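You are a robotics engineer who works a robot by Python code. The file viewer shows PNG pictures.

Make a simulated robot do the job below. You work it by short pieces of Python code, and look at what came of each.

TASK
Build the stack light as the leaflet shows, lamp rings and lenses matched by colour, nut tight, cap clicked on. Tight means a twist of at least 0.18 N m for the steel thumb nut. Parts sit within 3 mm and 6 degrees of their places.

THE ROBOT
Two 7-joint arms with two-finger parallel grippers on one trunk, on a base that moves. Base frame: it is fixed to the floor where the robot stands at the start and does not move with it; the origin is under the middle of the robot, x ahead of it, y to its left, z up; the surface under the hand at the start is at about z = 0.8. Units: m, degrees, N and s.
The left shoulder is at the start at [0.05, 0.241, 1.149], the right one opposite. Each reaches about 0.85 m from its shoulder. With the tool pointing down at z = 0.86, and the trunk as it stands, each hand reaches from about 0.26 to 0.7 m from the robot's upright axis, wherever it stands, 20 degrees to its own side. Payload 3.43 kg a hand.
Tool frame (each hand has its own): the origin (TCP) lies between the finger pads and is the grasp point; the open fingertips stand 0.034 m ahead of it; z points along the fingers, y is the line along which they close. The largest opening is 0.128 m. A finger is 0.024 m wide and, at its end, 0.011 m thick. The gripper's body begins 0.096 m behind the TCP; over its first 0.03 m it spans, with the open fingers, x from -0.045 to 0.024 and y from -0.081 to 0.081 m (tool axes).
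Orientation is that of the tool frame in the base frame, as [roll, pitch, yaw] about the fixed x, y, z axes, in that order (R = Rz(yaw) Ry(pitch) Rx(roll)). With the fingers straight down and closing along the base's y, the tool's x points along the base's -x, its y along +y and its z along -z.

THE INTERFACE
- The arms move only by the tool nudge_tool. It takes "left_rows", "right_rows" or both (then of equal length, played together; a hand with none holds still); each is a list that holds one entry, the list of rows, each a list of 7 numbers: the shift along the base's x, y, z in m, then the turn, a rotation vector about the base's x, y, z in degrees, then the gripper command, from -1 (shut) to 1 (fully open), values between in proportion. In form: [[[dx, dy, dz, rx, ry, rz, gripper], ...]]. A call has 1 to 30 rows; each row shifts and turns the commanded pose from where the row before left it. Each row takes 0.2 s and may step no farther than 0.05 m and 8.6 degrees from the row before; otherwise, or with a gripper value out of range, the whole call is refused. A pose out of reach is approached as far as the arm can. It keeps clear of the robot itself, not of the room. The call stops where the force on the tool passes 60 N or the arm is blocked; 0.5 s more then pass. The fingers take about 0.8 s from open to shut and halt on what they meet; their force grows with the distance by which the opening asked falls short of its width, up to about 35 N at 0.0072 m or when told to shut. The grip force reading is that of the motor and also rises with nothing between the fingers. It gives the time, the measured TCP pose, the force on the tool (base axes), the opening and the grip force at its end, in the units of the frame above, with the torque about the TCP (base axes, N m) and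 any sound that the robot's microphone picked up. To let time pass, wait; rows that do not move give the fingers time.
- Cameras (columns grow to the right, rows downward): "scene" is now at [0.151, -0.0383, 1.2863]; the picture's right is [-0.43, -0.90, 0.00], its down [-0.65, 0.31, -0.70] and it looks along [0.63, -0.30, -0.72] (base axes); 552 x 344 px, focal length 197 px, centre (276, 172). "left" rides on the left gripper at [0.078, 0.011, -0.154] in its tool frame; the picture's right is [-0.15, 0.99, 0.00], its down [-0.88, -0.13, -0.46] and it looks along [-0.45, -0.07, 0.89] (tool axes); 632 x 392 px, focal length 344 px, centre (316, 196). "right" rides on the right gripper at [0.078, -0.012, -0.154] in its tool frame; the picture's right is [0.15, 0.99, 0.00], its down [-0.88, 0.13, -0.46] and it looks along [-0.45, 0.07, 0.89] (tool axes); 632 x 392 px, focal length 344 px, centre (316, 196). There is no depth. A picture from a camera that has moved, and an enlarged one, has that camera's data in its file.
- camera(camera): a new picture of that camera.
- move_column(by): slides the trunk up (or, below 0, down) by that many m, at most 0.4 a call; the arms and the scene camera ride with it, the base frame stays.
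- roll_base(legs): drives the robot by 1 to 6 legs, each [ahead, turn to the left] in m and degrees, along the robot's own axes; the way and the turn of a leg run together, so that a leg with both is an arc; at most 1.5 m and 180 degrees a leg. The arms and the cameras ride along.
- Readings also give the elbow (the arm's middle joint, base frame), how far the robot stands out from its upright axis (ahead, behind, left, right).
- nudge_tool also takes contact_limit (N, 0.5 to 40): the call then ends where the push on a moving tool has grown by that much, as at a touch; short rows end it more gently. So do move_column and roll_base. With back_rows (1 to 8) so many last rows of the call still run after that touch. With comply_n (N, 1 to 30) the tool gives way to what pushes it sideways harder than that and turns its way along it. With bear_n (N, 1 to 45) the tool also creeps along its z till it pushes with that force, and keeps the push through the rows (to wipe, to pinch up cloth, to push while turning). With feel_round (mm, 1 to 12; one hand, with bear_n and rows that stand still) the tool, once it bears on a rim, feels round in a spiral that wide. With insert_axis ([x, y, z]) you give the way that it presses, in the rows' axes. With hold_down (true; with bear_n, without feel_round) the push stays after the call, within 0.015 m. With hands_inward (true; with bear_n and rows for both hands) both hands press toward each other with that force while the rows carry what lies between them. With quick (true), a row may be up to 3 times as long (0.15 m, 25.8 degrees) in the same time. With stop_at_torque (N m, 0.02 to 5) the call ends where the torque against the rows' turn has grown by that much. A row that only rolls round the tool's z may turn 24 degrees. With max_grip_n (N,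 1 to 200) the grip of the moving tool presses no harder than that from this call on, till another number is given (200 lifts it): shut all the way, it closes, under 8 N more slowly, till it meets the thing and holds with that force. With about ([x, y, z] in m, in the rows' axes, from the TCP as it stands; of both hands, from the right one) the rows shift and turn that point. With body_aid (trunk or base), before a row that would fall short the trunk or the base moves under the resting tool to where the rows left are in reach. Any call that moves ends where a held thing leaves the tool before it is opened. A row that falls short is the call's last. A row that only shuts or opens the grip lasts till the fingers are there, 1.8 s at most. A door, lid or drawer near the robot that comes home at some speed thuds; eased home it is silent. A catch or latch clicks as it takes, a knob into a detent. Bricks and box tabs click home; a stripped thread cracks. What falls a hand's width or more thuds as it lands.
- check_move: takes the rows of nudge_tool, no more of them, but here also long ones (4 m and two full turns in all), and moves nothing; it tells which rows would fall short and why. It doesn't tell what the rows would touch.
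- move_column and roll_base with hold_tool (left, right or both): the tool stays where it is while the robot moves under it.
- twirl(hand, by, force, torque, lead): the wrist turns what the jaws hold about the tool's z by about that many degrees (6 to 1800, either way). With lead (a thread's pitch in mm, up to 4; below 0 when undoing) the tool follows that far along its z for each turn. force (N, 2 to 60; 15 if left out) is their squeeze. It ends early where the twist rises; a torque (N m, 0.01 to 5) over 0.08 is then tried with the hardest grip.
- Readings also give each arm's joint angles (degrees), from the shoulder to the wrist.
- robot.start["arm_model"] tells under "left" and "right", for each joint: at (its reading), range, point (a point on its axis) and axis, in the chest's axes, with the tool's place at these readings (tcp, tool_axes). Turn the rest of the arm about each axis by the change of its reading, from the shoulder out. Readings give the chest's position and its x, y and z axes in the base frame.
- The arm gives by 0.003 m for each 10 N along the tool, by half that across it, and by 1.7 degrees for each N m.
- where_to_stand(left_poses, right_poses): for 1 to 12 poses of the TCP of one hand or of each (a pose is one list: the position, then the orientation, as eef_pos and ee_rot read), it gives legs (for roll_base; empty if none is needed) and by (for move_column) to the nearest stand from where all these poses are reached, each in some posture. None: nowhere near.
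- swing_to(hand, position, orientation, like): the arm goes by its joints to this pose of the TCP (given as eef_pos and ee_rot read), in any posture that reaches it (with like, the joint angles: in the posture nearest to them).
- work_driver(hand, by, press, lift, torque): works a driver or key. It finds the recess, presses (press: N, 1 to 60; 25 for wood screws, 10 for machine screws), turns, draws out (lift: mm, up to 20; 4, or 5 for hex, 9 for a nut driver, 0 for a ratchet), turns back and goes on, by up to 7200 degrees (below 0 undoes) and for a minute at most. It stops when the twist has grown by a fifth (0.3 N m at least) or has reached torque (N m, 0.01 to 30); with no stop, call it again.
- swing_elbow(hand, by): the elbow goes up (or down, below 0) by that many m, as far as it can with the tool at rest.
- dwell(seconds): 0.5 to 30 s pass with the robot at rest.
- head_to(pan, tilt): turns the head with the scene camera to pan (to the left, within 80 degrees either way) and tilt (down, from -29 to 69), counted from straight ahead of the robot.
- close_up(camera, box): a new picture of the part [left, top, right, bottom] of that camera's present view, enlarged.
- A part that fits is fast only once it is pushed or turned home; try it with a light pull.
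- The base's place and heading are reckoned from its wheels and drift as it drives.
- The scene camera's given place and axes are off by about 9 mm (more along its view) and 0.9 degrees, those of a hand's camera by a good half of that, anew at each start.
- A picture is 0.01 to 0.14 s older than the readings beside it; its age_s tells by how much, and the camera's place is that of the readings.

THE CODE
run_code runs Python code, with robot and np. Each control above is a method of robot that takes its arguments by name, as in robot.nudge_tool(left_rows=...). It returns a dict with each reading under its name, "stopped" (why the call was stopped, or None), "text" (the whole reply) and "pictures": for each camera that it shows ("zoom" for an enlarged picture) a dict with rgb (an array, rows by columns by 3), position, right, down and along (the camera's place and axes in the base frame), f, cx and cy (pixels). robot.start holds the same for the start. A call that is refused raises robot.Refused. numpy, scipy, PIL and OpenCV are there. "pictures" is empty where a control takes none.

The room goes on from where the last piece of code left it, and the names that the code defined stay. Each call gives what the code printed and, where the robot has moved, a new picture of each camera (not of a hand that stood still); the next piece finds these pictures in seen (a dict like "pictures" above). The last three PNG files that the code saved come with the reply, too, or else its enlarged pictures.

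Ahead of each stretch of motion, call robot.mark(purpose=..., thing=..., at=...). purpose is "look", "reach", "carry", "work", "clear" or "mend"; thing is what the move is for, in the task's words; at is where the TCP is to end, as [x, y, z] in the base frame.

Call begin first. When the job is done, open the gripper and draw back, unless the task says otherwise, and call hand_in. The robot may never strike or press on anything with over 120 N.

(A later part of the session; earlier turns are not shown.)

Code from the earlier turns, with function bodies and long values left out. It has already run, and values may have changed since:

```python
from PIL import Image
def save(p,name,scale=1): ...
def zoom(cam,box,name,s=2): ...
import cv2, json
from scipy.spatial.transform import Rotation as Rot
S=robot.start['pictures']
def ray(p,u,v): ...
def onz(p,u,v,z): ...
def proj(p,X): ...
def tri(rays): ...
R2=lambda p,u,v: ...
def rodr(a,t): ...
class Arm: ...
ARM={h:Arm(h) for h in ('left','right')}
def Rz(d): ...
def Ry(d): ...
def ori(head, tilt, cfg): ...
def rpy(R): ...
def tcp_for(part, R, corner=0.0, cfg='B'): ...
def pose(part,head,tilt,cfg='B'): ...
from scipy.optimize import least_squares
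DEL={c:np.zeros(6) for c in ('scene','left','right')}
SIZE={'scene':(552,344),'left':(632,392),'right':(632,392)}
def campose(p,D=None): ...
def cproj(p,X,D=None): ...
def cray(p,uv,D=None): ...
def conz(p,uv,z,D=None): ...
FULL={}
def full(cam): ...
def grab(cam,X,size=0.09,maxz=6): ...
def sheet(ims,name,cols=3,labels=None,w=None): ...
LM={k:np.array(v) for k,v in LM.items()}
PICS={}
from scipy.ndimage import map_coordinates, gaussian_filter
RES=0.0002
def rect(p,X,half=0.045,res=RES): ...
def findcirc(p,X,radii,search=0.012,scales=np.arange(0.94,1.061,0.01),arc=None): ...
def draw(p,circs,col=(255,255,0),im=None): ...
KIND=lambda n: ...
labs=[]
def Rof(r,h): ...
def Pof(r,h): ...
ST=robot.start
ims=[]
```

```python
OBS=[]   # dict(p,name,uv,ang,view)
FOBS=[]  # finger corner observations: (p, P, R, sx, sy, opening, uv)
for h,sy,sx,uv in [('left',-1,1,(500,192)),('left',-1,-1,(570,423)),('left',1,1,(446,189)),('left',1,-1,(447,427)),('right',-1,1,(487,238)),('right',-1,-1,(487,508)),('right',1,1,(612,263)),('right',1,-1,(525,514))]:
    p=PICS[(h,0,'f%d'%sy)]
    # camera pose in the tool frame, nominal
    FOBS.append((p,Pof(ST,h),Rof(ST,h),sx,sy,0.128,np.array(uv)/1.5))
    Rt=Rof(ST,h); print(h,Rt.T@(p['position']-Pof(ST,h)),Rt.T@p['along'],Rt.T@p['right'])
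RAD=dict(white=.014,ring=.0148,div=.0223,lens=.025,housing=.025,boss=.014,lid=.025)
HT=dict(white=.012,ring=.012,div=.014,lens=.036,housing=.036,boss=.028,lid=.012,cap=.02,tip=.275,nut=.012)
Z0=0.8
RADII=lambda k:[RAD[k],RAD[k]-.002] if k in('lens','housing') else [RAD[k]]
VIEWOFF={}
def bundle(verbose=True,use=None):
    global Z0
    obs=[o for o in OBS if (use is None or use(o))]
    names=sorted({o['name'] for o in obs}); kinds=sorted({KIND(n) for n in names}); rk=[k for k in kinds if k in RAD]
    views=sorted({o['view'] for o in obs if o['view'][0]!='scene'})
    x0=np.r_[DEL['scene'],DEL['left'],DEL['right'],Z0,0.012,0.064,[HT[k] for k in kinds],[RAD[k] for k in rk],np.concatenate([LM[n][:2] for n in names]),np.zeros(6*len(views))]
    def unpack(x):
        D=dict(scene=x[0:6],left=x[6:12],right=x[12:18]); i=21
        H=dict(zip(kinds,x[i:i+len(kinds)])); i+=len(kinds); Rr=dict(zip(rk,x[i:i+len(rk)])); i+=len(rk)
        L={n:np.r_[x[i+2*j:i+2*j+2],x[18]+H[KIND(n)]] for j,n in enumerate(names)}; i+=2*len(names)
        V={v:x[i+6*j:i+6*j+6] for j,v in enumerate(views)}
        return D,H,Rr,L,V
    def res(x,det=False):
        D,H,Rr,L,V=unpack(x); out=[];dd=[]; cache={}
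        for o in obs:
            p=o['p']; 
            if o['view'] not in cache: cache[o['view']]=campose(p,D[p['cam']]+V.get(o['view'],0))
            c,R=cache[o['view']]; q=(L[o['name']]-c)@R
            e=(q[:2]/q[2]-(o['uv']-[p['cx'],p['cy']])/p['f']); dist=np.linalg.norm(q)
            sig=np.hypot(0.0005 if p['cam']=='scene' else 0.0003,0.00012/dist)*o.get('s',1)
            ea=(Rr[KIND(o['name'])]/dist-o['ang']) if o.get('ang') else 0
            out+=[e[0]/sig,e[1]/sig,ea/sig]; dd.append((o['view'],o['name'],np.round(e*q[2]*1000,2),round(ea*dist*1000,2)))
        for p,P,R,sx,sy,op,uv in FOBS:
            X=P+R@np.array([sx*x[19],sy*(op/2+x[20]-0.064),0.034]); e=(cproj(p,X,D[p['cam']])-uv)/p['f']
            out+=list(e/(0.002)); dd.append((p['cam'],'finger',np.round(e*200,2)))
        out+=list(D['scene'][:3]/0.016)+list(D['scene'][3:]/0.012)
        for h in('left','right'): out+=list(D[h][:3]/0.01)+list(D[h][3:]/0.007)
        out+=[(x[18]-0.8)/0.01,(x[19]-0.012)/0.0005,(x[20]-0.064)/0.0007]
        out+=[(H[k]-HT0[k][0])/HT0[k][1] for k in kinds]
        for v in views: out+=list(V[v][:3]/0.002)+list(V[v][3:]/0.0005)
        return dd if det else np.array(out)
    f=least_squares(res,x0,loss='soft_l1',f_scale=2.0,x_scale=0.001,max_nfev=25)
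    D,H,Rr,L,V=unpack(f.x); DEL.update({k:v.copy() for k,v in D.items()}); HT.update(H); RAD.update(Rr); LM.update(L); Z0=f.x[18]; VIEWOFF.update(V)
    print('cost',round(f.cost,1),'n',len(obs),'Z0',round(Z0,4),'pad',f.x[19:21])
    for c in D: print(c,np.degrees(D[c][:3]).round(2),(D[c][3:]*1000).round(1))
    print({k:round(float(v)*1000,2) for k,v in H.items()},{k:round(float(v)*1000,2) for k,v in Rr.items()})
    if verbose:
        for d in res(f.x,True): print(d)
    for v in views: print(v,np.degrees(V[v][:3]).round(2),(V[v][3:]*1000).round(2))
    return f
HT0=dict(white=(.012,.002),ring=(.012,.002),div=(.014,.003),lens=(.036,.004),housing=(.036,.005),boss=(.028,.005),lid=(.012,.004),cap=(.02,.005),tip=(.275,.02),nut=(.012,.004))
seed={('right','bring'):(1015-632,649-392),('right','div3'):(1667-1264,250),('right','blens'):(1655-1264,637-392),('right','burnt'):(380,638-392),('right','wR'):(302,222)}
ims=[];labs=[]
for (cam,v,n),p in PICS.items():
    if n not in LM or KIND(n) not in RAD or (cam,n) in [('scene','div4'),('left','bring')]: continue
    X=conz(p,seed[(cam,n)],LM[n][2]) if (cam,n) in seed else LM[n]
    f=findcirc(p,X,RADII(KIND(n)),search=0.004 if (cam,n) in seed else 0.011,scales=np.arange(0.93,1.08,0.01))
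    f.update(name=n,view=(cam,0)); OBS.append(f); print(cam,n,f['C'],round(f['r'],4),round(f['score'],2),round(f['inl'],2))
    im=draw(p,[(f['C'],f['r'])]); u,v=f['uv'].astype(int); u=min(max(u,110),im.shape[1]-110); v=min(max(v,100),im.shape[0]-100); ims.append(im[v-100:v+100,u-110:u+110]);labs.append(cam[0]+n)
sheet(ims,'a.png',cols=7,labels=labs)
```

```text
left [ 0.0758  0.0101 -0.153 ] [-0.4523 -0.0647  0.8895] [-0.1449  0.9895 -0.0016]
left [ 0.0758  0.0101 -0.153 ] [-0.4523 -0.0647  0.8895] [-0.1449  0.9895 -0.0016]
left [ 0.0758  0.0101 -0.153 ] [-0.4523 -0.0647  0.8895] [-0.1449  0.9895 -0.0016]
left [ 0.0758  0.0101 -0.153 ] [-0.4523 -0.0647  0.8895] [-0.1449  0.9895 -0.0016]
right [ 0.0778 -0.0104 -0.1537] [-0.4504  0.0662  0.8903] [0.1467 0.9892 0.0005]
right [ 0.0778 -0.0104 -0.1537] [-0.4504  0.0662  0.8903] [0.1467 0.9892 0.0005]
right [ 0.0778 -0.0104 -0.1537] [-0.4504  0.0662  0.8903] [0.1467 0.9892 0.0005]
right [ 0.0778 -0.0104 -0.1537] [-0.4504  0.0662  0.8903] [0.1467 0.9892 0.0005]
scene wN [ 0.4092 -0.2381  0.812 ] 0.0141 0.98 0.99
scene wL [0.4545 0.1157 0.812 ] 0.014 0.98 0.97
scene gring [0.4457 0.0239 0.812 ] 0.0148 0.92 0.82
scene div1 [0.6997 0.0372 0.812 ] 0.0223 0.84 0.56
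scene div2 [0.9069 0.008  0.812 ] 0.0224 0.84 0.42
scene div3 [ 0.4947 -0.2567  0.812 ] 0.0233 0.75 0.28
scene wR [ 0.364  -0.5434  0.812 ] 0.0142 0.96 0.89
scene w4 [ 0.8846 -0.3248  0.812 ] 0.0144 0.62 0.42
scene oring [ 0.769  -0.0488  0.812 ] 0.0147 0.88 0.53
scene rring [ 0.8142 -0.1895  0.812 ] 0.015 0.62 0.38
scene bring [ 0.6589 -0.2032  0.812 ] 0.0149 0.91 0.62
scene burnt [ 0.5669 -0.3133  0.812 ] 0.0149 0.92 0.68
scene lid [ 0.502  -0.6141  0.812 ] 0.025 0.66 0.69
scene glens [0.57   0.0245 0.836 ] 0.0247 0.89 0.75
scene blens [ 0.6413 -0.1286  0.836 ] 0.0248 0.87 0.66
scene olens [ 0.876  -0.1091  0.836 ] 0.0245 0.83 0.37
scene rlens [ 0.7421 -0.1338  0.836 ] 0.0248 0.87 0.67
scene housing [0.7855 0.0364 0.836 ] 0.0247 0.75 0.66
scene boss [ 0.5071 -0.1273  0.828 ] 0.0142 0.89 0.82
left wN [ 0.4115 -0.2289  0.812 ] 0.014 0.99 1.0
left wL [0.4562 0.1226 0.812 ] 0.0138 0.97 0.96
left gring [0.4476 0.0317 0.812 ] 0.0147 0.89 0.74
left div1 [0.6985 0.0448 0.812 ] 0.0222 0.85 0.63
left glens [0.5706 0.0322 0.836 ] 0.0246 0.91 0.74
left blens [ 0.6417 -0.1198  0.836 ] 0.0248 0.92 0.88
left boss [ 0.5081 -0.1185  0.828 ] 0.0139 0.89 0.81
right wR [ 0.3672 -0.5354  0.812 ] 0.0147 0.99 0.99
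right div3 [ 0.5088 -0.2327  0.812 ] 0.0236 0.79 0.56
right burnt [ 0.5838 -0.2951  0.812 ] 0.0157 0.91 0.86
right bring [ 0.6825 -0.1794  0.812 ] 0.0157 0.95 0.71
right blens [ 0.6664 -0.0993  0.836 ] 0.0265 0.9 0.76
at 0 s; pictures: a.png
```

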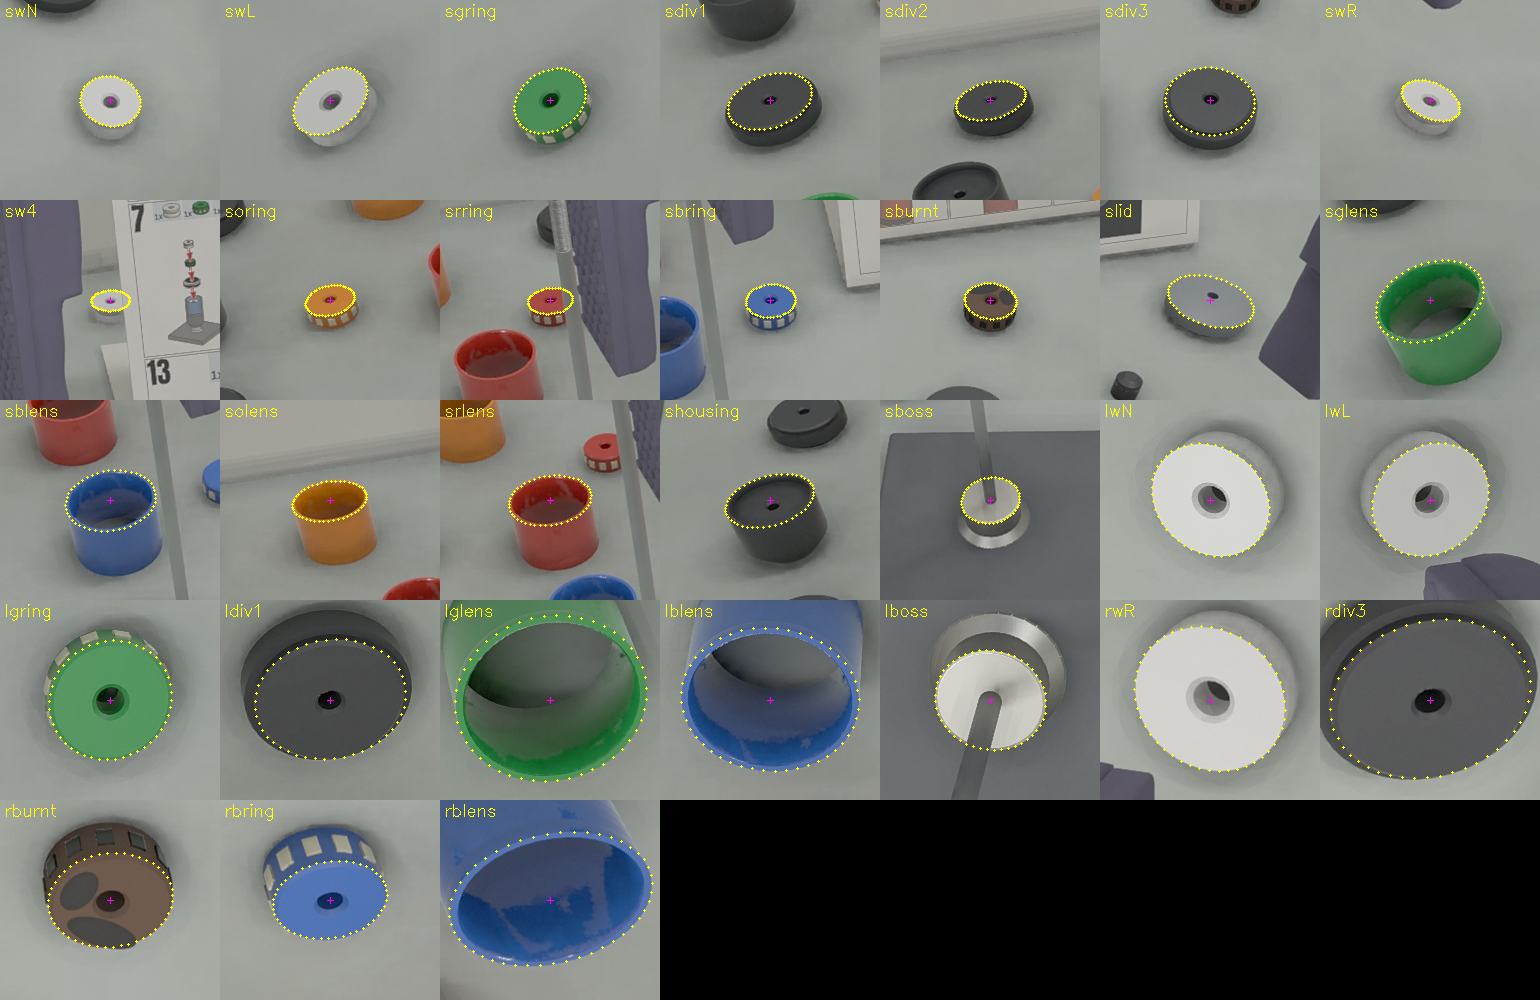

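```python
NOM={}
for h,pos in (('left',[0.078,0.011,-0.154]),('right',[0.078,-0.012,-0.154])):
    p=S[h];Rt=Rof(ST,h); NOM[h]=dict(position=np.array(pos),right=Rt.T@p['right'],down=Rt.T@p['down'],along=Rt.T@p['along'])
def intool(p):
    q=dict(p); q.update(NOM[p['cam']]); return q
FOBS=[(intool(p),np.zeros(3),np.eye(3),sx,sy,op,uv) for p,P,R,sx,sy,op,uv in FOBS]
import inspect
src_note='view offsets sigma 1 mm'
def bundle(verbose=True,use=None,vs=0.001):
    global Z0
    obs=[o for o in OBS if (use is None or use(o))]
    names=sorted({o['name'] for o in obs}); kinds=sorted({KIND(n) for n in names}); rk=[k for k in kinds if k in RAD]
    views=sorted({o['view'] for o in obs if o['view'][0]!='scene'})
    x0=np.r_[DEL['scene'],DEL['left'],DEL['right'],Z0,0.012,0.064,[HT[k] for k in kinds],[RAD[k] for k in rk],np.concatenate([LM[n][:2] for n in names]),np.concatenate([VIEWOFF.get(v,np.zeros(6)) for v in views])]
    def unpack(x):
        D=dict(scene=x[0:6],left=x[6:12],right=x[12:18]); i=21
        H=dict(zip(kinds,x[i:i+len(kinds)])); i+=len(kinds); Rr=dict(zip(rk,x[i:i+len(rk)])); i+=len(rk)
        L={n:np.r_[x[i+2*j:i+2*j+2],x[18]+H[KIND(n)]] for j,n in enumerate(names)}; i+=2*len(names)
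        V={v:x[i+6*j:i+6*j+6] for j,v in enumerate(views)}
        return D,H,Rr,L,V
    allv=sorted({o['view'] for o in obs}); vp={o['view']:o['p'] for o in obs}; vi=np.array([allv.index(o['view']) for o in obs])
    xy=np.array([(o['uv']-[o['p']['cx'],o['p']['cy']])/o['p']['f'] for o in obs]); ang=np.array([o.get('ang') or 0 for o in obs])
    s0=np.array([0.0005 if o['p']['cam']=='scene' else 0.0003 for o in obs]); sm=np.array([o.get('s',1) for o in obs])
    def res(x,det=False):
        D,H,Rr,L,V=unpack(x); dd=[]
        cp=[campose(vp[v],D[v[0]]+V.get(v,0)) for v in allv]; C=np.array([c[0] for c in cp])[vi]; RR=np.array([c[1] for c in cp])[vi]
        q=np.einsum('ni,nij->nj',np.array([L[o['name']] for o in obs])-C,RR); dist=np.linalg.norm(q,axis=1)
        e=q[:,:2]/q[:,2:]-xy; sig=np.hypot(s0,0.00012/dist)*sm
        ea=np.where(ang>0,np.array([Rr.get(KIND(o['name']),0) for o in obs])/dist-ang,0)
        out=list((np.c_[e,ea]/sig[:,None]).ravel())
        if det: dd=[(o['view'],o['name'],np.round(e[i]*q[i,2]*1000,2),round(float(ea[i]*dist[i]*1000),2)) for i,o in enumerate(obs)]
        for p,P,R,sx,sy,op,uv in FOBS:
            X=P+R@np.array([sx*x[19],sy*(op/2+x[20]-0.064),0.034]); e=(cproj(p,X,D[p['cam']])-uv)/p['f']
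            out+=list(e/(0.002)); dd.append((p['cam'],'finger',np.round(e*200,2)))
        out+=list(D['scene'][:3]/0.016)+list(D['scene'][3:]/0.012)
        for h in('left','right'): out+=list(D[h][:3]/0.01)+list(D[h][3:]/0.007)
        out+=[(x[18]-0.8)/0.01,(x[19]-0.012)/0.0005,(x[20]-0.064)/0.0007]
        out+=[(H[k]-HT0[k][0])/HT0[k][1] for k in kinds]
        for v in views: out+=list(V[v][:3]/0.002)+list(V[v][3:]/vs)
        return dd if det else np.array(out)
    f=least_squares(res,x0,loss='soft_l1',f_scale=2.0,x_scale=0.001,max_nfev=30)
    D,H,Rr,L,V=unpack(f.x); DEL.update({k:v.copy() for k,v in D.items()}); HT.update(H); RAD.update(Rr); LM.update(L); Z0=f.x[18]; VIEWOFF.update(V)
    print('cost',round(f.cost,1),'n',len(obs),'Z0',round(Z0,4),'pad',f.x[19:21])
    for c in D: print(c,np.degrees(D[c][:3]).round(2),(D[c][3:]*1000).round(1))
    print({k:round(float(v)*1000,2) for k,v in H.items()},{k:round(float(v)*1000,2) for k,v in Rr.items()})
    for d in res(f.x,True):
        if verbose or np.abs(d[2]).max()>0.8: print(d)
    for v in views: print(v,np.degrees(V[v][:3]).round(2),(V[v][3:]*1000).round(2))
    return f
f=bundle()
for n in LM: print(n,LM[n])
```

```text
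cost 9.6 n 31 Z0 0.8019 pad [0.0117 0.0642]
scene [-0.21  0.27  0.26] [-7.7  1.8 -4.3]
left [0.22 0.08 0.45] [-2.7 -0.9 -5.7]
right [ 0.25 -0.02 -0.16] [-2.8 -9.6 15.4]
{'boss': 29.53, 'div': 14.12, 'housing': 36.0, 'lens': 35.78, 'lid': 12.0, 'ring': 11.85, 'white': 11.99} {'boss': 13.99, 'div': 22.26, 'housing': 24.62, 'lens': 24.75, 'lid': 24.91, 'ring': 14.82, 'white': 14.0}
(('scene', 0), 'wN', array([0.04, 0.04]), -0.07)
(('scene', 0), 'wL', array([ 0.04, -0.04]), -0.02)
(('scene', 0), 'gring', array([-0.04, -0.04]), 0.02)
(('scene', 0), 'div1', array([-0.08,  0.08]), 0.14)
(('scene', 0), 'div2', array([-0., -0.]), 0.04)
(('scene', 0), 'div3', array([-0.07, -0.19]), -0.86)
(('scene', 0), 'wR', array([0.06, 0.08]), -0.1)
(('scene', 0), 'w4', array([0.  , 0.01]), -0.32)
(('scene', 0), 'oring', array([-0., -0.]), 0.22)
(('scene', 0), 'rring', array([0., 0.]), -0.12)
(('scene', 0), 'bring', array([-0.05, -0.  ]), 0.02)
(('scene', 0), 'burnt', array([ 0.03, -0.01]), -0.01)
(('scene', 0), 'lid', array([-0., -0.]), -0.0)
(('scene', 0), 'glens', array([0.01, 0.05]), 0.08)
(('scene', 0), 'blens', array([0.04, 0.04]), 0.02)
(('scene', 0), 'olens', array([-0.  , -0.01]), 0.37)
(('scene', 0), 'rlens', array([-0., -0.]), 0.09)
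(('scene', 0), 'housing', array([ 0., -0.]), -0.0)
(('scene', 0), 'boss', array([-0.01,  0.03]), -0.1)
(('left', 0), 'wN', array([0.01, 0.02]), 0.0)
(('left', 0), 'wL', array([ 0.03, -0.02]), 0.08)
(('left', 0), 'gring', array([-0.01, -0.02]), 0.03)
(('left', 0), 'div1', array([-0.04,  0.03]), 0.04)
(('left', 0), 'glens', array([0.  , 0.02]), 0.03)
(('left', 0), 'blens', array([ 0.01, -0.04]), -0.08)
(('left', 0), 'boss', array([-0.01,  0.01]), 0.04)
(('right', 0), 'wR', array([0.  , 0.02]), 0.03)
(('right', 0), 'div3', array([ 0.01, -0.06]), 0.11)
(('right', 0), 'burnt', array([0.01, 0.  ]), -0.05)
(('right', 0), 'bring', array([-0.01, -0.01]), -0.03)
(('right', 0), 'blens', array([-0.01,  0.04]), -0.11)
('left', 'finger', array([-0.09, -0.02]))
('left', 'finger', array([0.13, 0.01]))
('left', 'finger', array([-0.05, -0.11]))
('left', 'finger', array([0.02, 0.13]))
('right', 'finger', array([0.04, 0.14]))
('right', 'finger', array([-0.04, -0.21]))
('right', 'finger', array([ 0.05, -0.08]))
('right', 'finger', array([-0.06,  0.12]))
('left', 0) [ 0.01 -0.    0.02] [-0.08 -0.01 -0.13]
('right', 0) [ 0.    0.   -0.02] [-0.01  0.01  0.16]
wN [ 0.405  -0.2298  0.8139]
wL [0.4527 0.1229 0.8139]
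gring [0.4434 0.0314 0.8137]
div1 [0.6933 0.0425 0.816 ]
div2 [0.8975 0.0121 0.816 ]
div3 [ 0.4887 -0.2479  0.816 ]
div4 [ 0.91  -0.232  0.812]
wR [ 0.3577 -0.5336  0.8139]
w4 [ 0.8759 -0.3183  0.8139]
oring [ 0.7641 -0.0433  0.8137]
rring [ 0.8077 -0.1836  0.8137]
bring [ 0.6537 -0.1964  0.8137]
burnt [ 0.5613 -0.3056  0.8137]
lid [ 0.4945 -0.6044  0.8139]
cap [ 0.466 -0.508  0.82 ]
glens [0.5671 0.031  0.8377]
blens [ 0.6367 -0.122   0.8377]
olens [ 0.8695 -0.104   0.8377]
rlens [ 0.7368 -0.1278  0.8377]
housing [0.7809 0.0413 0.8379]
boss [ 0.5021 -0.1196  0.8314]
tip [ 0.511 -0.127  1.075]
at 0 s; pictures: none, as the robot has not moved
```

```python
from scipy.spatial.transform import Slerp
LAST=dict(ST)
def est_from_pic(p):
    h=p['cam']; Rc=np.stack([p['right'],p['down'],p['along']],1); Rn=np.stack([NOM[h]['right'],NOM[h]['down'],NOM[h]['along']],1)
    R=Rot.from_matrix(Rc@Rn.T).as_matrix(); return np.array(p['position'])-R@NOM[h]['position'],R
def est_from_joints(r,h):
    x,R,P,A=ARM[h].fk(np.radians(r[h+'_joint angles'])); C=np.array(r['chest axes']).T
    return np.array(r['chest position'])+C@x,C@R
CMD={}
for h in('left','right'):
    a=Pof(ST,h);b=est_from_pic(FULL[h])[0];c=est_from_joints(ST,h)[0]; print(h,a,b,c)
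    CMD[h]=dict(P=(a+b+c)/3,R=Rot.from_euler('xyz',[180,0,180],degrees=True).as_matrix(),g=1.0)
G=lambda op: float(np.clip(op/0.064-1,-1,1))
CORNER=np.array([0.012,0,0.034])
def at(pt,head,tilt,g,off=CORNER):
    R=ori(head,tilt,'B'); return (np.array(pt,float)-R@off,R,g)
def plan(h,wps,v=0.04,w=7.0,blend=0.06,ease=True,start=None):
    c=start or CMD[h]; pts=[(c['P'],c['R'],c['g'])]+list(wps)
    def mix(a,b,t):
        rv=Rot.from_matrix(b[1]@a[1].T).as_rotvec()
        return (a[0]+(b[0]-a[0])*t,Rot.from_rotvec(rv*t).as_matrix()@a[1],a[2]+(b[2]-a[2])*t)
    dense=[pts[0]];cur=pts[0]
    for i in range(1,len(pts)):
        if i<len(pts)-1:
            bl=blend[i-1] if isinstance(blend,(list,tuple)) else blend
            l0=np.linalg.norm(pts[i][0]-pts[i-1][0])+1e-9;l1=np.linalg.norm(pts[i+1][0]-pts[i][0])+1e-9
            a=mix(pts[i],pts[i-1],min(0.5,bl/l0));b=mix(pts[i],pts[i+1],min(0.5,bl/l1))
            dense+=[mix(cur,a,t) for t in np.linspace(0,1,21)[1:]]
            dense+=[mix(mix(a,pts[i],t),mix(pts[i],b,t),t) for t in np.linspace(0,1,21)[1:]];cur=b
        else: dense+=[mix(cur,pts[i],t) for t in np.linspace(0,1,21)[1:]]
    s=[0]
    for a,b in zip(dense,dense[1:]):
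        s.append(s[-1]+max(np.linalg.norm(b[0]-a[0])/v,np.degrees(Rot.from_matrix(b[1]@a[1].T).magnitude())/w,abs(b[2]-a[2])/0.5,1e-9))
    s=np.array(s);L=s[-1]
    n=max(1,int(np.ceil(L)))
    if ease:
        while True:
            k=np.arange(n); sp=np.minimum(1,np.minimum((k+1)/2.5,(n-k)/3.5))
            if sp.sum()>=L: break
            n+=1
    else: sp=np.ones(n)
    ss=np.cumsum(sp)/sp.sum()*L; out=[]
    for x in ss:
        j=min(max(np.searchsorted(s,x),1),len(s)-1); out.append(mix(dense[j-1],dense[j],min(1,(x-s[j-1])/(s[j]-s[j-1]))))
    return out
def torows(h,poses,start=None):
    c=start or CMD[h]; prev=(c['P'],c['R']); rows=[]
    for P,R,g in poses:
        rows.append([float(x) for x in np.r_[P-prev[0],np.degrees(Rot.from_matrix(R@prev[1].T).as_rotvec()),np.clip(g,-1,1)]]); prev=(P,R)
    return rows
def report(r,hs):
    print('t',r.get('t'),'stopped:',r.get('stopped'))
    extra=[l for l in r['text'].split('\n') if l.split(':')[0] not in ST or l.startswith('sound')]
    if extra: print(' | '.join(extra))
    for h in hs:
        dR=np.degrees(Rot.from_matrix(Rof(r,h)@CMD[h]['R'].T).as_rotvec())
        print(h,'pos',Pof(r,h),'-cmd mm',((Pof(r,h)-CMD[h]['P'])*1000).round(1),'rot',dR.round(2),'F',r[h+'_force'],'M',r[h+'_moment'],'open',r[h+'_opening'],'gf',r[h+'_gripper_force'])
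        print('   q',r[h+'_joint angles'],'elbow',r[h+'_elbow'],'chest',r['chest position'])
VIEWN={'left':0,'right':0,'scene':0}
def run(paths,quiet=False,**kw):
    global LAST
    n=max(len(p) for p in paths.values())
    paths={h:list(p)+[p[-1]]*(n-len(p)) for h,p in paths.items()}
    nch=(n+29)//30; step=(n+nch-1)//nch
    for i in range(0,n,step):
        args={h+'_rows':[torows(h,p[i:i+step])] for h,p in paths.items()}
        r=robot.nudge_tool(**args,**kw); LAST=r
        for h,p in paths.items():
            P,R,g=p[min(i+step,n)-1]; CMD[h]=dict(P=P.copy(),R=R.copy(),g=g); VIEWN[h]+=1
        if r['stopped']: break
    if not quiet or r['stopped']: report(r,list(paths))
    return r
def check(h,poses):
    if len(poses)>30: poses=[poses[int(round(i))] for i in np.linspace(0,len(poses)-1,30)]
    print(len(poses),'rows:',robot.check_move(**{h+'_rows':[torows(h,poses)]})['text'])
def segd(a,b,c,d):
    t=np.linspace(0,1,25)[:,None];A=a+(b-a)*t;u=d-c;s=np.clip((A-c)@u/(u@u),0,1)
    return np.linalg.norm(A-(c+s[:,None]*u),axis=1).min()
def simulate(h,poses,q=None,every=3,chest=None,C=None):
    q=np.radians(LAST[h+'_joint angles']) if q is None else q
    chest=np.array(LAST['chest position']) if chest is None else chest; C=np.array(LAST['chest axes']).T if C is None else C
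    rod0=LM['boss'];rod1=np.r_[LM['boss'][:2],1.08]
    for i,(P,R,g) in enumerate(poses):
        q,e=ARM[h].ik(C.T@(P-chest),C.T@R,q); x,RR,J,A=ARM[h].fk(q); J=J@C.T+chest
        if i%every==0 or i==len(poses)-1 or e>0.002: print(i,'err',round(e,4),'q',np.degrees(q).round(0),'elb',J[3].round(3),'wr',J[5].round(3),'forearm-rod',round(segd(J[3],J[5],rod0,rod1),3))
    return q
p=PICS[('scene',0,'tip')]; Image.fromarray(draw(p,[(np.r_[LM['boss'][:2],z],0.003) for z in (1.0,1.04,1.07,1.08)])).resize((1104,688),Image.LANCZOS).save('a.png')
Hs=LM['housing']
wps=[at([0.60,0.08,1.02],-10,30,G(0.10)),at([Hs[0]-0.035,Hs[1]+0.01,0.885],-15,45,G(0.08))]
ps=plan('left',wps); check('left',ps); q=simulate('left',ps)
ps2=plan('left',wps+[at([Hs[0],Hs[1],0.812],-15,45,G(0.08))]); check('left',ps2)
```

```text
left [ 0.371  -0.0261  1.1445] [ 0.3732 -0.027   1.1435] [ 0.3724 -0.0264  1.1432]
right [ 0.3044 -0.4224  1.0538] [ 0.3046 -0.4208  1.0535] [ 0.3041 -0.4223  1.0522]
14 rows: every row is in reach
0 err 0.0 q [126.   9. -92.  85. 124. -96.  77.] elb [0.301 0.268 1.33 ] wr [ 0.378 -0.02   1.374] forearm-rod 0.335
3 err 0.0 q [122.  16. -97.  89. 108. -87.  67.] elb [0.309 0.309 1.307] wr [0.419 0.031 1.332] forearm-rod 0.305
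6 err 0.0 q [ 116.   23. -103.   90.   92.  -73.   58.] elb [0.315 0.346 1.274] wr [0.466 0.086 1.272] forearm-rod 0.284
9 err 0.0 q [ 106.   21. -108.   81.   77.  -56.   55.] elb [0.337 0.335 1.223] wr [0.52  0.1   1.178] forearm-rod 0.241
12 err 0.0 q [  95.   15. -111.   65.   68.  -41.   53.] elb [0.355 0.301 1.169] wr [0.564 0.099 1.094] forearm-rod 0.227
13 err 0.0 q [  94.   14. -111.   63.   67.  -39.   53.] elb [0.356 0.295 1.162] wr [0.57  0.099 1.084] forearm-rod 0.228
16 rows: every row is in reach
at 0 s; pictures: scene, a.png
```

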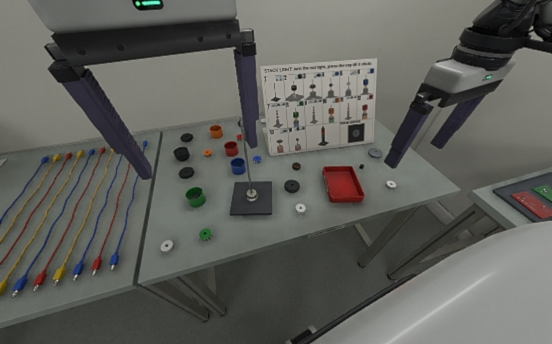

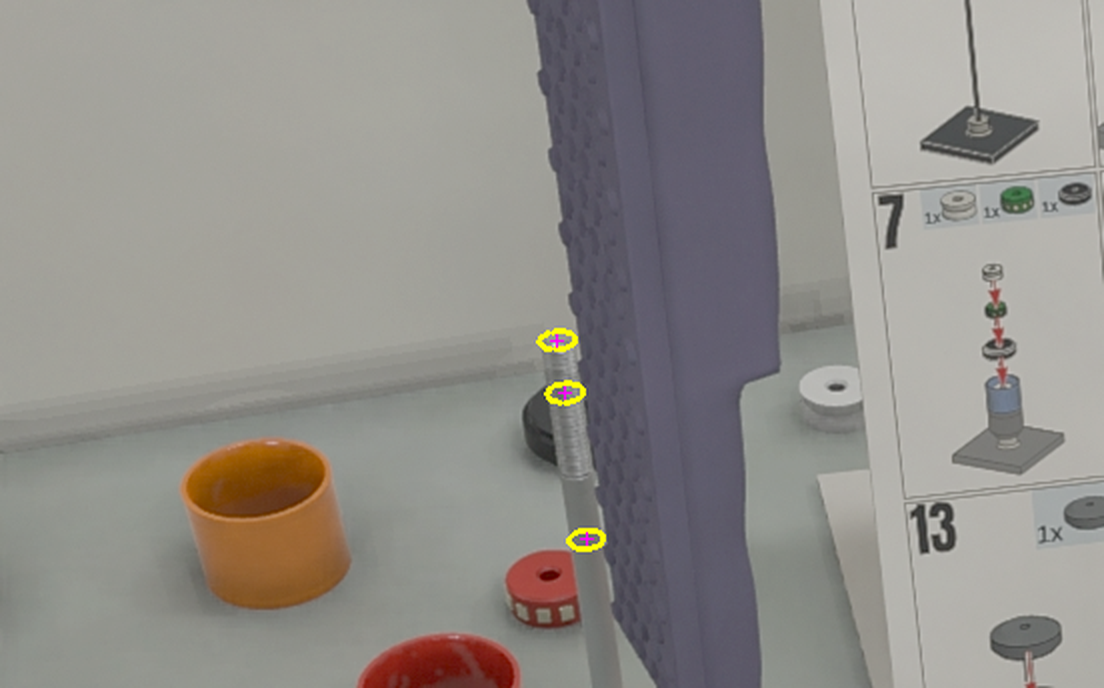

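```python
def mark(purpose,thing,P): robot.mark(purpose=purpose,thing=thing,at=[round(float(x),4) for x in P])
mark('reach','black housing',at([Hs[0],Hs[1],0.812],-15,45,0)[0])
r=run({'left':ps})
def newview(h,names,size=0.07,search=0.004,show=True,add=True,minscore=0.7,fn='a.png'):
    P=full(h); view=(h,VIEWN[h]); ims=[];labs=[];out={}
    for n in names:
        p=grab(h,LM[n],size)
        if p is None: continue
        k=KIND(n); f=findcirc(p,LM[n],RADII(k),search=search,scales=np.arange(0.97,1.031,0.01)); f.update(name=n,view=view); out[n]=f
        ok=f['score']>minscore
        if add and ok: OBS.append(f)
        print(n,'d mm',((f['C']-LM[n])*1000).round(2)[:2],'r',round(f['r']*1000,2),'score',round(f['score'],2),round(f['inl'],2),'' if ok else 'SKIP')
        ims.append(draw(p,[(f['C'],f['r'])]));labs.append(n)
    if show and ims: sheet(ims,fn,cols=3,labels=labs,w=500)
    return out
def poses3(h):
    a=Pof(LAST,h);b=est_from_pic(FULL[h])[0];c=est_from_joints(LAST,h)[0]; print(h,'read/pic/joints - cmd mm',((a-CMD[h]['P'])*1000).round(1),((b-CMD[h]['P'])*1000).round(1),((c-CMD[h]['P'])*1000).round(1))
o=newview('left',['housing','oring','div2','olens','rlens','rring','div1']); poses3('left')
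```

```text
t 3.6 stopped: None
left joints allow a turn about the tool's z of: [230.0, -170.0]
left pos [0.7291 0.0557 0.9174] -cmd mm [-1.8  0.4 -0.1] rot [ 0.03  0.1  -0.2 ] F [0.3, 0.2, 0.5] M [0.01, 0.01, -0.03] open 0.0796 gf 0.1
   q [93.6, 13.7, -110.1, 62.5, 67.2, -39.9, 51.7] elbow [0.355, 0.2966, 1.1629] chest [0.0008, 0.0007, 1.1475]
housing d mm [-1.81  2.93] r 24.27 score 0.83 0.92 
oring d mm [-1.07  3.86] r 14.65 score 0.97 0.64 
div2 d mm [-2.65  2.03] r 22.35 score 0.82 0.45 
olens d mm [-4.01  4.97] r 24.27 score 0.34 0.45 SKIP
rlens d mm [-2.51  4.75] r 23.75 score 0.5 0.25 SKIP
rring d mm [-1.26  4.53] r 13.67 score 0.48 0.85 SKIP
div1 d mm [-1.54  2.48] r 22.84 score 0.48 0.31 SKIP
left read/pic/joints - cmd mm [-1.8  0.4 -0.1] [ 0.3 -0.9 -0.4] [0.4 1.3 0.1]
at 4 s; pictures: scene, left, a.png
```

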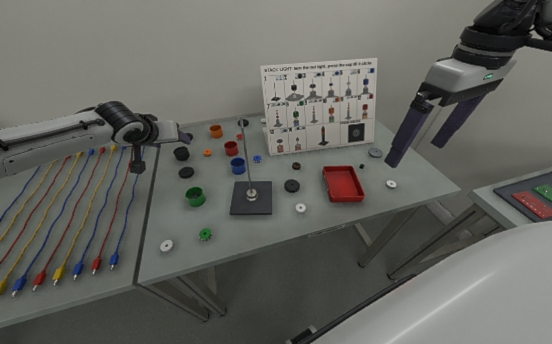

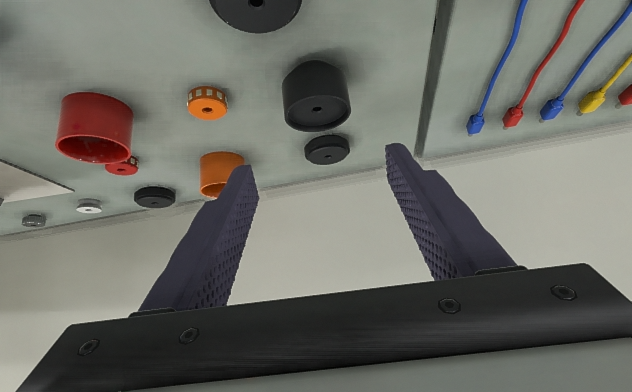

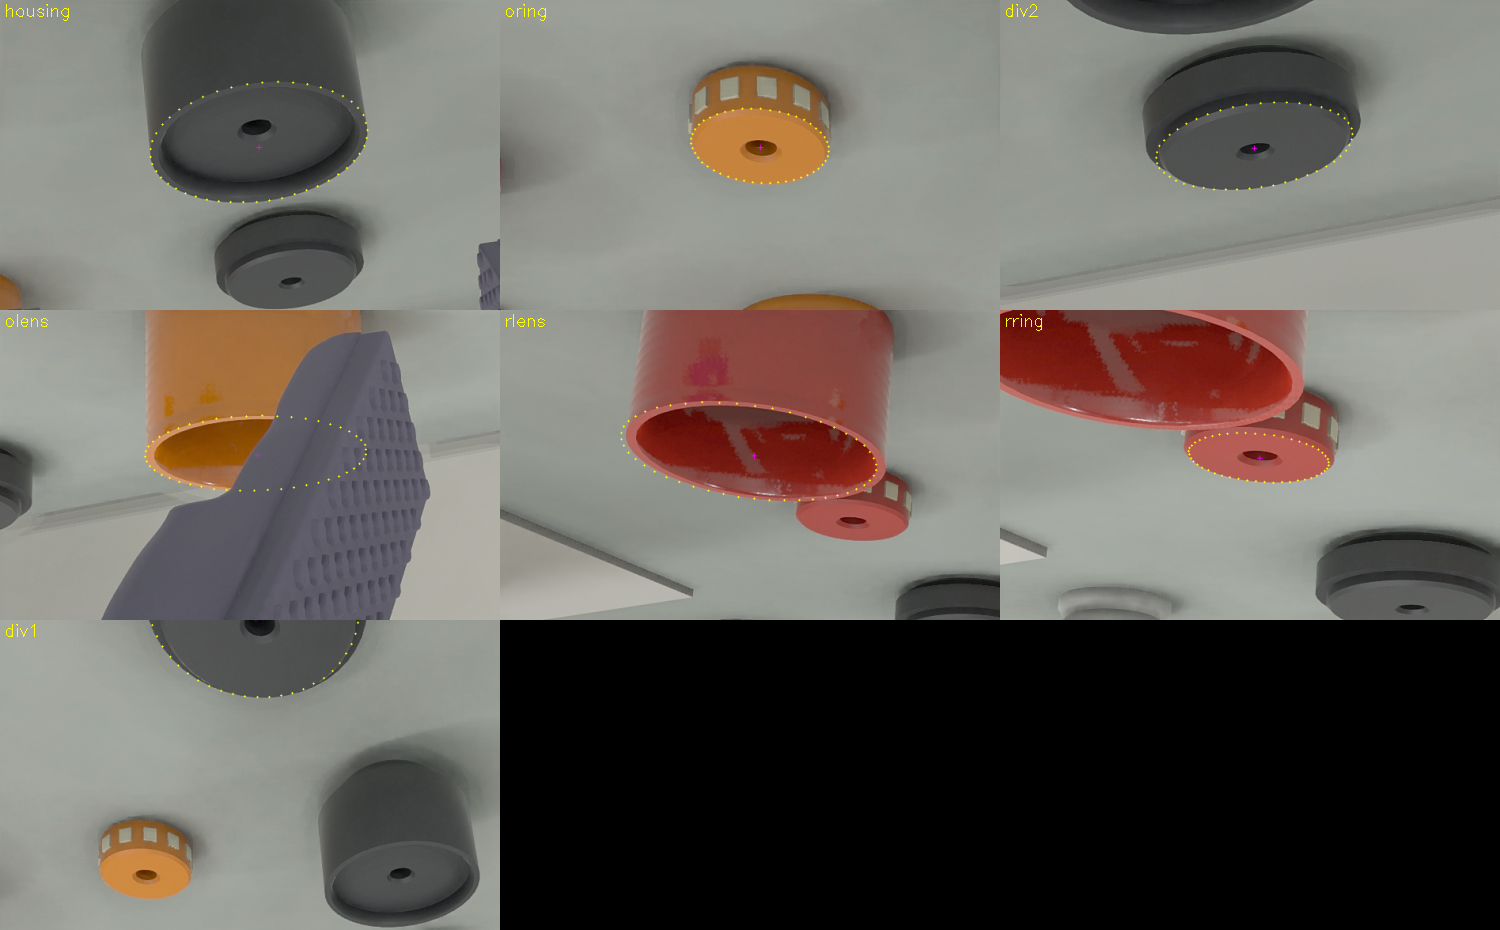

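```python
def setpose(p,P,R):
    n=NOM[p['cam']]; p['position']=P+R@n['position']
    for k in('right','down','along'): p[k]=R@n[k]
    return p
USECMD=True
def full(cam):
    p=robot.camera(camera=cam)['pictures'][cam]; p['cam']=cam
    p['raw']={k:np.array(p[k]) for k in('position','right','down','along')}
    if cam!='scene' and USECMD: setpose(p,CMD[cam]['P'],CMD[cam]['R'])
    FULL[cam]=p; return p
def zoomc(cam,box):
    p=robot.close_up(camera=cam,box=[float(b) for b in box])['pictures']['zoom']; p['cam']=cam
    for k in('position','right','down','along'): p[k]=FULL[cam][k]
    return p
def grab(cam,X,size=0.09,maxz=6):
    P=FULL[cam]; u,v=cproj(P,X); o,R=campose(P); dep=((np.array(X)-o)@R)[2]
    W,H=SIZE[cam]
    if dep<0.02 or not(0<u<W and 0<v<H): return None
    h=min(H,max(H/maxz,P['f']*size/dep)); w=h*W/H
    l=min(max(u-w/2,0),W-w); t=min(max(v-h/2,0),H-h)
    return zoomc(cam,[l,t,l+w,t+h])
def poses3(h):
    a=Pof(LAST,h);b=est_from_pic(dict(FULL[h]['raw'],cam=h))[0];c=est_from_joints(LAST,h)[0]; print(h,'read/pic/joints - cmd mm',((a-CMD[h]['P'])*1000).round(1),((b-CMD[h]['P'])*1000).round(1),((c-CMD[h]['P'])*1000).round(1))
R00=Rot.from_euler('xyz',[180,0,180],degrees=True).as_matrix()
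P00={'left':np.array([.371+.3732+.3724,-.0261-.027-.0264,1.1445+1.1435+1.1432])/3,'right':CMD['right']['P'].copy()}
for ob in OBS:
    if ob['view'][0]!='scene' and ob['view'][1]==0: setpose(ob['p'],P00[ob['view'][0]],R00)
OBS[:]=[ob for ob in OBS if ob['view']!=('left',1) and not(ob['view']==('scene',0) and ob['name']=='div3')]
P=full('left')
LM['nut']=conz(P,(33,224),0.813); LM['div4']=conz(P,(155,201),0.816); print(LM['nut'],LM['div4'])
o=newview('left',['housing','oring','div2','rlens','rring','div4','w4'],search=0.008,show=False,minscore=0.6)
f=bundle(False)
p=zoomc('left',[0,150,130,240]); Image.fromarray(p['rgb'][::-1,::-1]).resize((1264,784),Image.LANCZOS).save('a.png')
sc1=zoom('scene',[80,90,220,180],'b.png'); zoom('scene',[215,110,300,165],'c.png')
```

```text
[ 0.8736 -0.4193  0.813 ] [ 0.8961 -0.2223  0.816 ]
housing d mm [-0.6   3.45] r 24.52 score 0.81 0.81 
oring d mm [0.38 3.92] r 14.66 score 0.96 0.67 
div2 d mm [0.55 2.63] r 22.78 score 0.76 0.35 
rlens d mm [0.3  5.06] r 24.64 score 0.91 0.73 
rring d mm [0.67 3.91] r 15.38 score 0.81 0.33 
div4 d mm [ 5.19 -5.08] r 23.12 score 0.64 0.28 
w4 d mm [0.72 4.24] r 14.03 score 0.94 0.82 
cost 17.8 n 37 Z0 0.7998 pad [0.0118 0.0645]
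scene [-0.33  0.11  0.21] [-6.6  2.2 -6.7]
left [0.45 0.12 0.42] [-2.9  0.  -6.6]
right [ 0.42  0.15 -0.16] [-3.4 -9.  14.6]
{'boss': 29.15, 'div': 15.97, 'housing': 36.56, 'lens': 35.46, 'lid': 12.0, 'ring': 11.62, 'white': 11.39} {'boss': 14.09, 'div': 22.49, 'housing': 24.71, 'lens': 24.93, 'lid': 25.01, 'ring': 14.95, 'white': 14.11}
('left', 0) [-0.02  0.03 -0.06] [ 0.2   0.38 -0.23]
('left', 1) [ 0.04 -0.04  0.07] [-0.51 -0.44  0.18]
('right', 0) [ 0.01  0.02 -0.03] [ 0.22 -0.01 -0.14]
at 4 s; pictures: a.png, b.png, c.png
```

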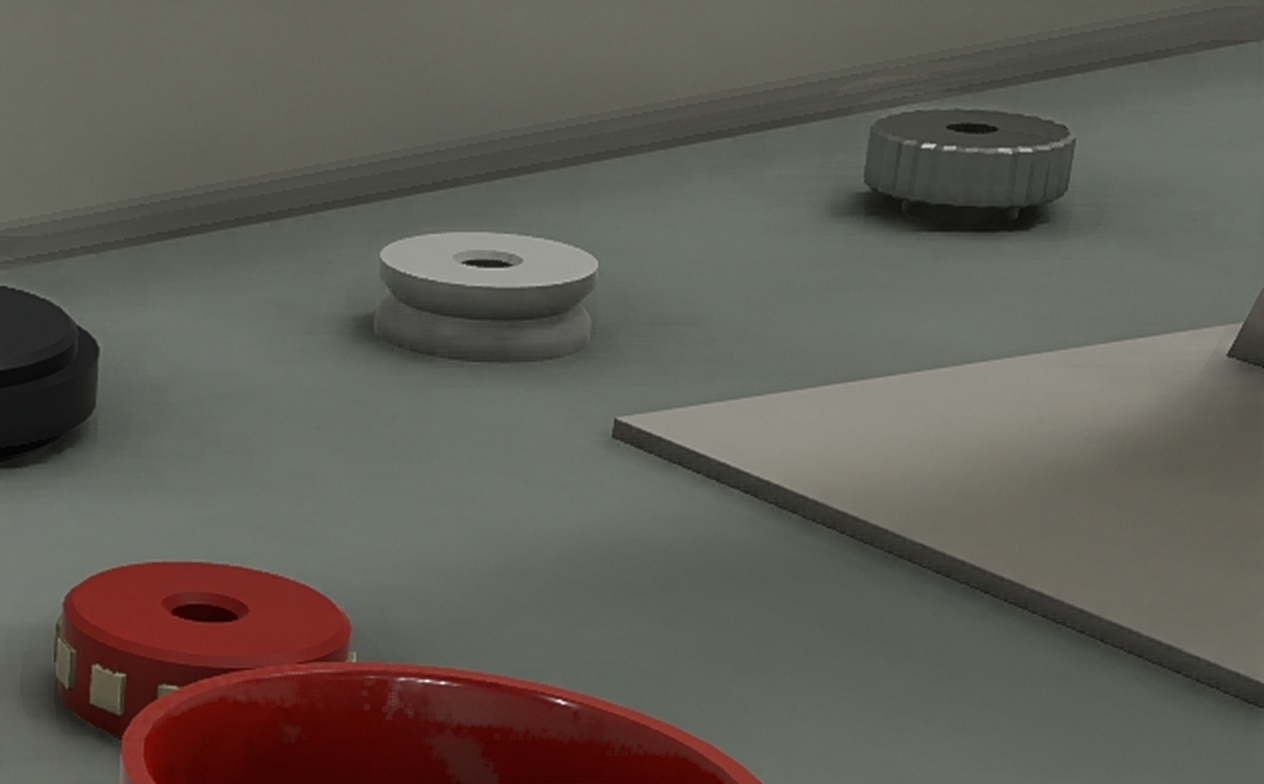

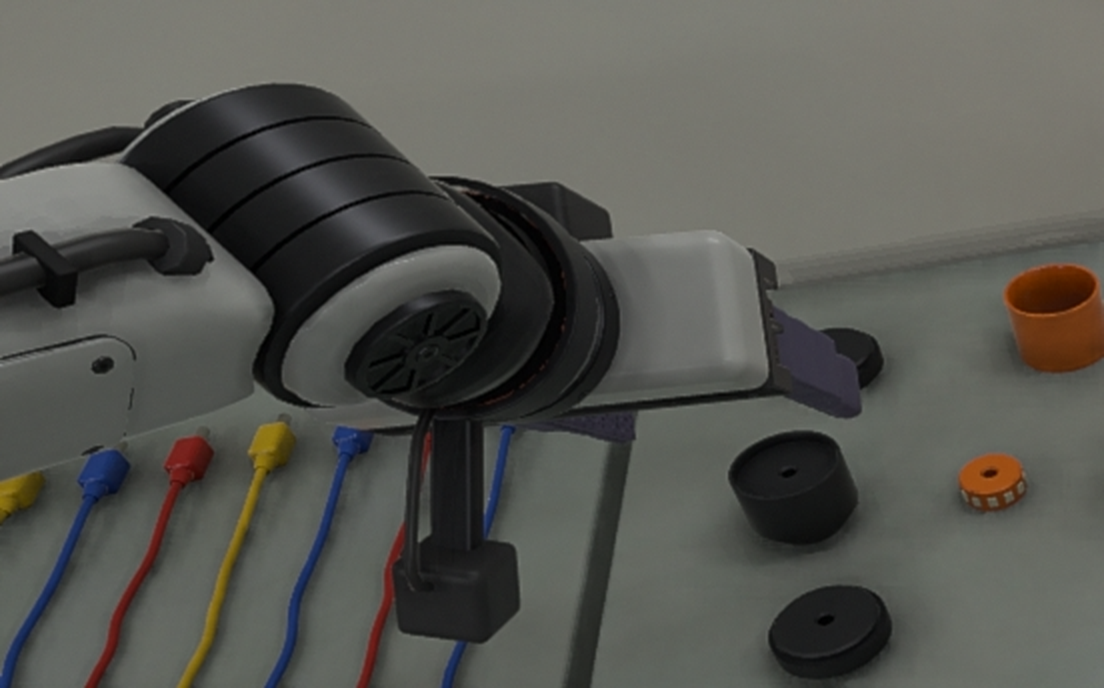

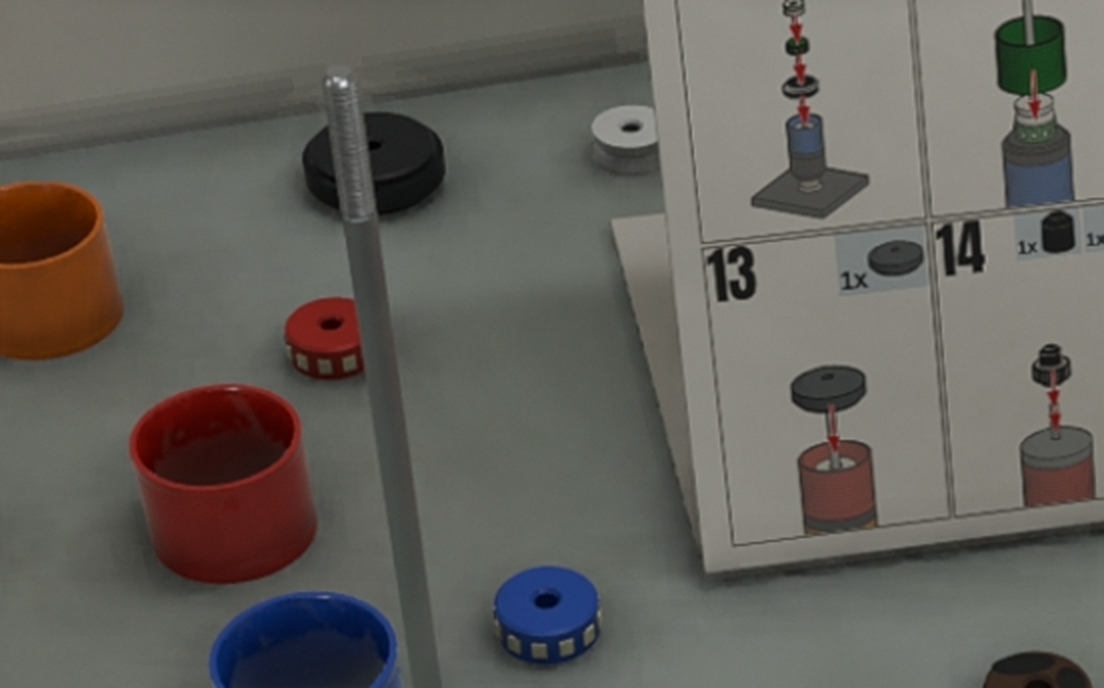

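```python
print({n:LM[n].round(4).tolist() for n in ('housing','boss','div3','bring','wN')})
def grip(h,g,force=None):
    c=CMD[h]; kw={} if force is None else dict(max_grip_n=force)
    return run({h:[(c['P'],c['R'],g)]},**kw)
Hs=LM['housing']
ps=plan('left',[at([Hs[0],Hs[1],Z0+0.012],-15,45,G(0.072))],v=0.025)
r=run({'left':ps})
o=newview('left',['housing','oring','div2'],search=0.004,minscore=0.6); poses3('left')
```

```text
{'housing': [0.7807, 0.0441, 0.8364], 'boss': [0.5019, -0.1184, 0.829], 'div3': [0.4872, -0.2482, 0.8158], 'bring': [0.654, -0.1953, 0.8115], 'wN': [0.4044, -0.2296, 0.8112]}
t 5.4 stopped: None
left joints allow a turn about the tool's z of: [210.0, -140.0]
left pos [0.7664 0.0476 0.8456] -cmd mm [ 0.8 -0.5  1.2] rot [-0.09 -0.08 -0.17] F [-0.2, -0.3, -0.2] M [-0.04, 0.03, 0.03] open 0.077 gf 0.1
   q [82.0, 3.1, -108.3, 38.0, 73.4, -31.5, 37.1] elbow [0.3572, 0.2375, 1.0997] chest [0.0002, 0.0002, 1.1495]
housing d mm [-0.86  1.25] r 24.38 score 0.84 0.81 
oring d mm [0.88 0.56] r 15.3 score 0.91 0.52 
div2 d mm [-2.33  1.89] r 22.83 score 0.65 0.35 
left read/pic/joints - cmd mm [ 0.8 -0.5  1.2] [ 0.7 -0.9  0.1] [-0.3  0.   1. ]
at 5 s; pictures: scene, left, a.png
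```

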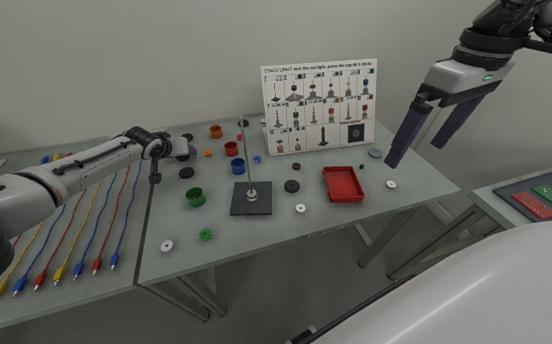

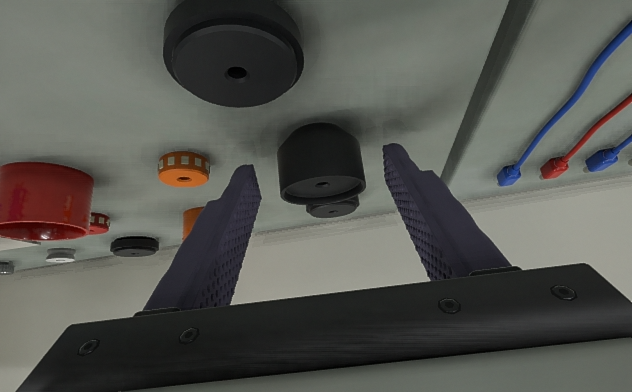

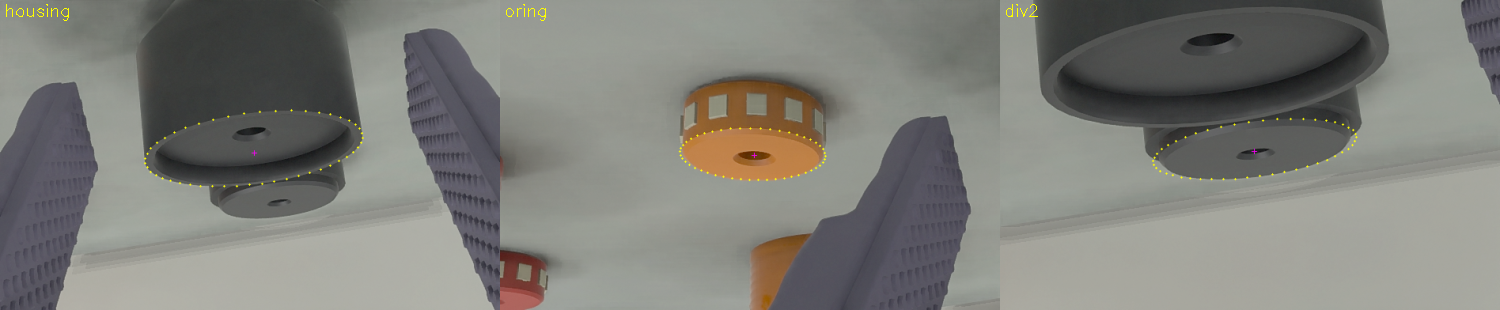

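```python
OBS[:]=[ob for ob in OBS if not(ob['view']==('left',2) and ob['name']=='div2')]
f=bundle(False)
r=grip('left',-1,15)
def inhand(h,name,guess=None,search=0.003,show='a.png',size=0.075):
    # top-face centre of the held part in the tool frame, from its picture, size and known height
    P=full(h); c=CMD[h]; k=KIND(name); X=LM[name] if guess is None else guess
    p=grab(h,X,size); f=findcirc(p,X,RADII(k),search=search,scales=np.arange(0.97,1.031,0.01))
    o,d=cray(p,f['uv']); Xs=o+d*RAD[k]/f['ang']
    print('by height',f['C'],'by size',Xs,'score',round(f['score'],2),round(f['inl'],2))
    if show: Image.fromarray(draw(p,[(f['C'],f['r'])])[::-1,::-1]).resize((1264,784)).save(show)
    print('in tool',c['R'].T@(f['C']-c['P']),c['R'].T@(Xs-c['P']))
    return f
fh=inhand('left','housing'); print(LM['housing'])
```

```text
cost 20.9 n 39 Z0 0.7997 pad [0.0118 0.0646]
scene [-0.32  0.13  0.19] [-6.9  2.2 -6.9]
left [0.44 0.1  0.43] [-2.8  0.  -6.8]
right [ 0.4   0.11 -0.17] [-3.3 -9.1 14.3]
{'boss': 29.3, 'div': 15.66, 'housing': 35.77, 'lens': 35.51, 'lid': 12.0, 'ring': 11.7, 'white': 11.53} {'boss': 14.09, 'div': 22.54, 'housing': 24.82, 'lens': 24.95, 'lid': 25.03, 'ring': 15.04, 'white': 14.12}
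('left', 0) [-0.03  0.04 -0.07] [ 0.27  0.41 -0.21]
('left', 1) [ 0.04 -0.03  0.03] [-0.11 -0.5   0.3 ]
('left', 2) [ 0.01 -0.02  0.05] [-0.44  0.01 -0.16]
('right', 0) [ 0.01  0.02 -0.03] [ 0.18  0.01 -0.18]
t 7.2 stopped: None
left_mean force: [0.01, -0.11, -0.21] | right_mean force: [-0.1, -0.27, -0.1] | left joints allow a turn about the tool's z of: [210.0, -140.0]
left pos [0.7665 0.0476 0.8456] -cmd mm [ 0.9 -0.5  1.2] rot [-0.16 -0.06 -0.14] F [0.1, -0.3, -0.5] M [0.0, 0.0, 0.02] open 0.0493 gf 13.5
   q [82.0, 3.1, -108.3, 38.0, 73.4, -31.5, 37.1] elbow [0.3572, 0.2375, 1.0997] chest [0.0002, 0.0002, 1.1495]
by height [0.7818 0.0436 0.8355] by size [0.7812 0.0438 0.8357] score 0.74 0.66
in tool [-0.0056 -0.0002  0.0181] [-0.0053 -0.0001  0.0175]
[0.7821 0.0441 0.8355]
at 7 s; pictures: scene, left, a.png
```

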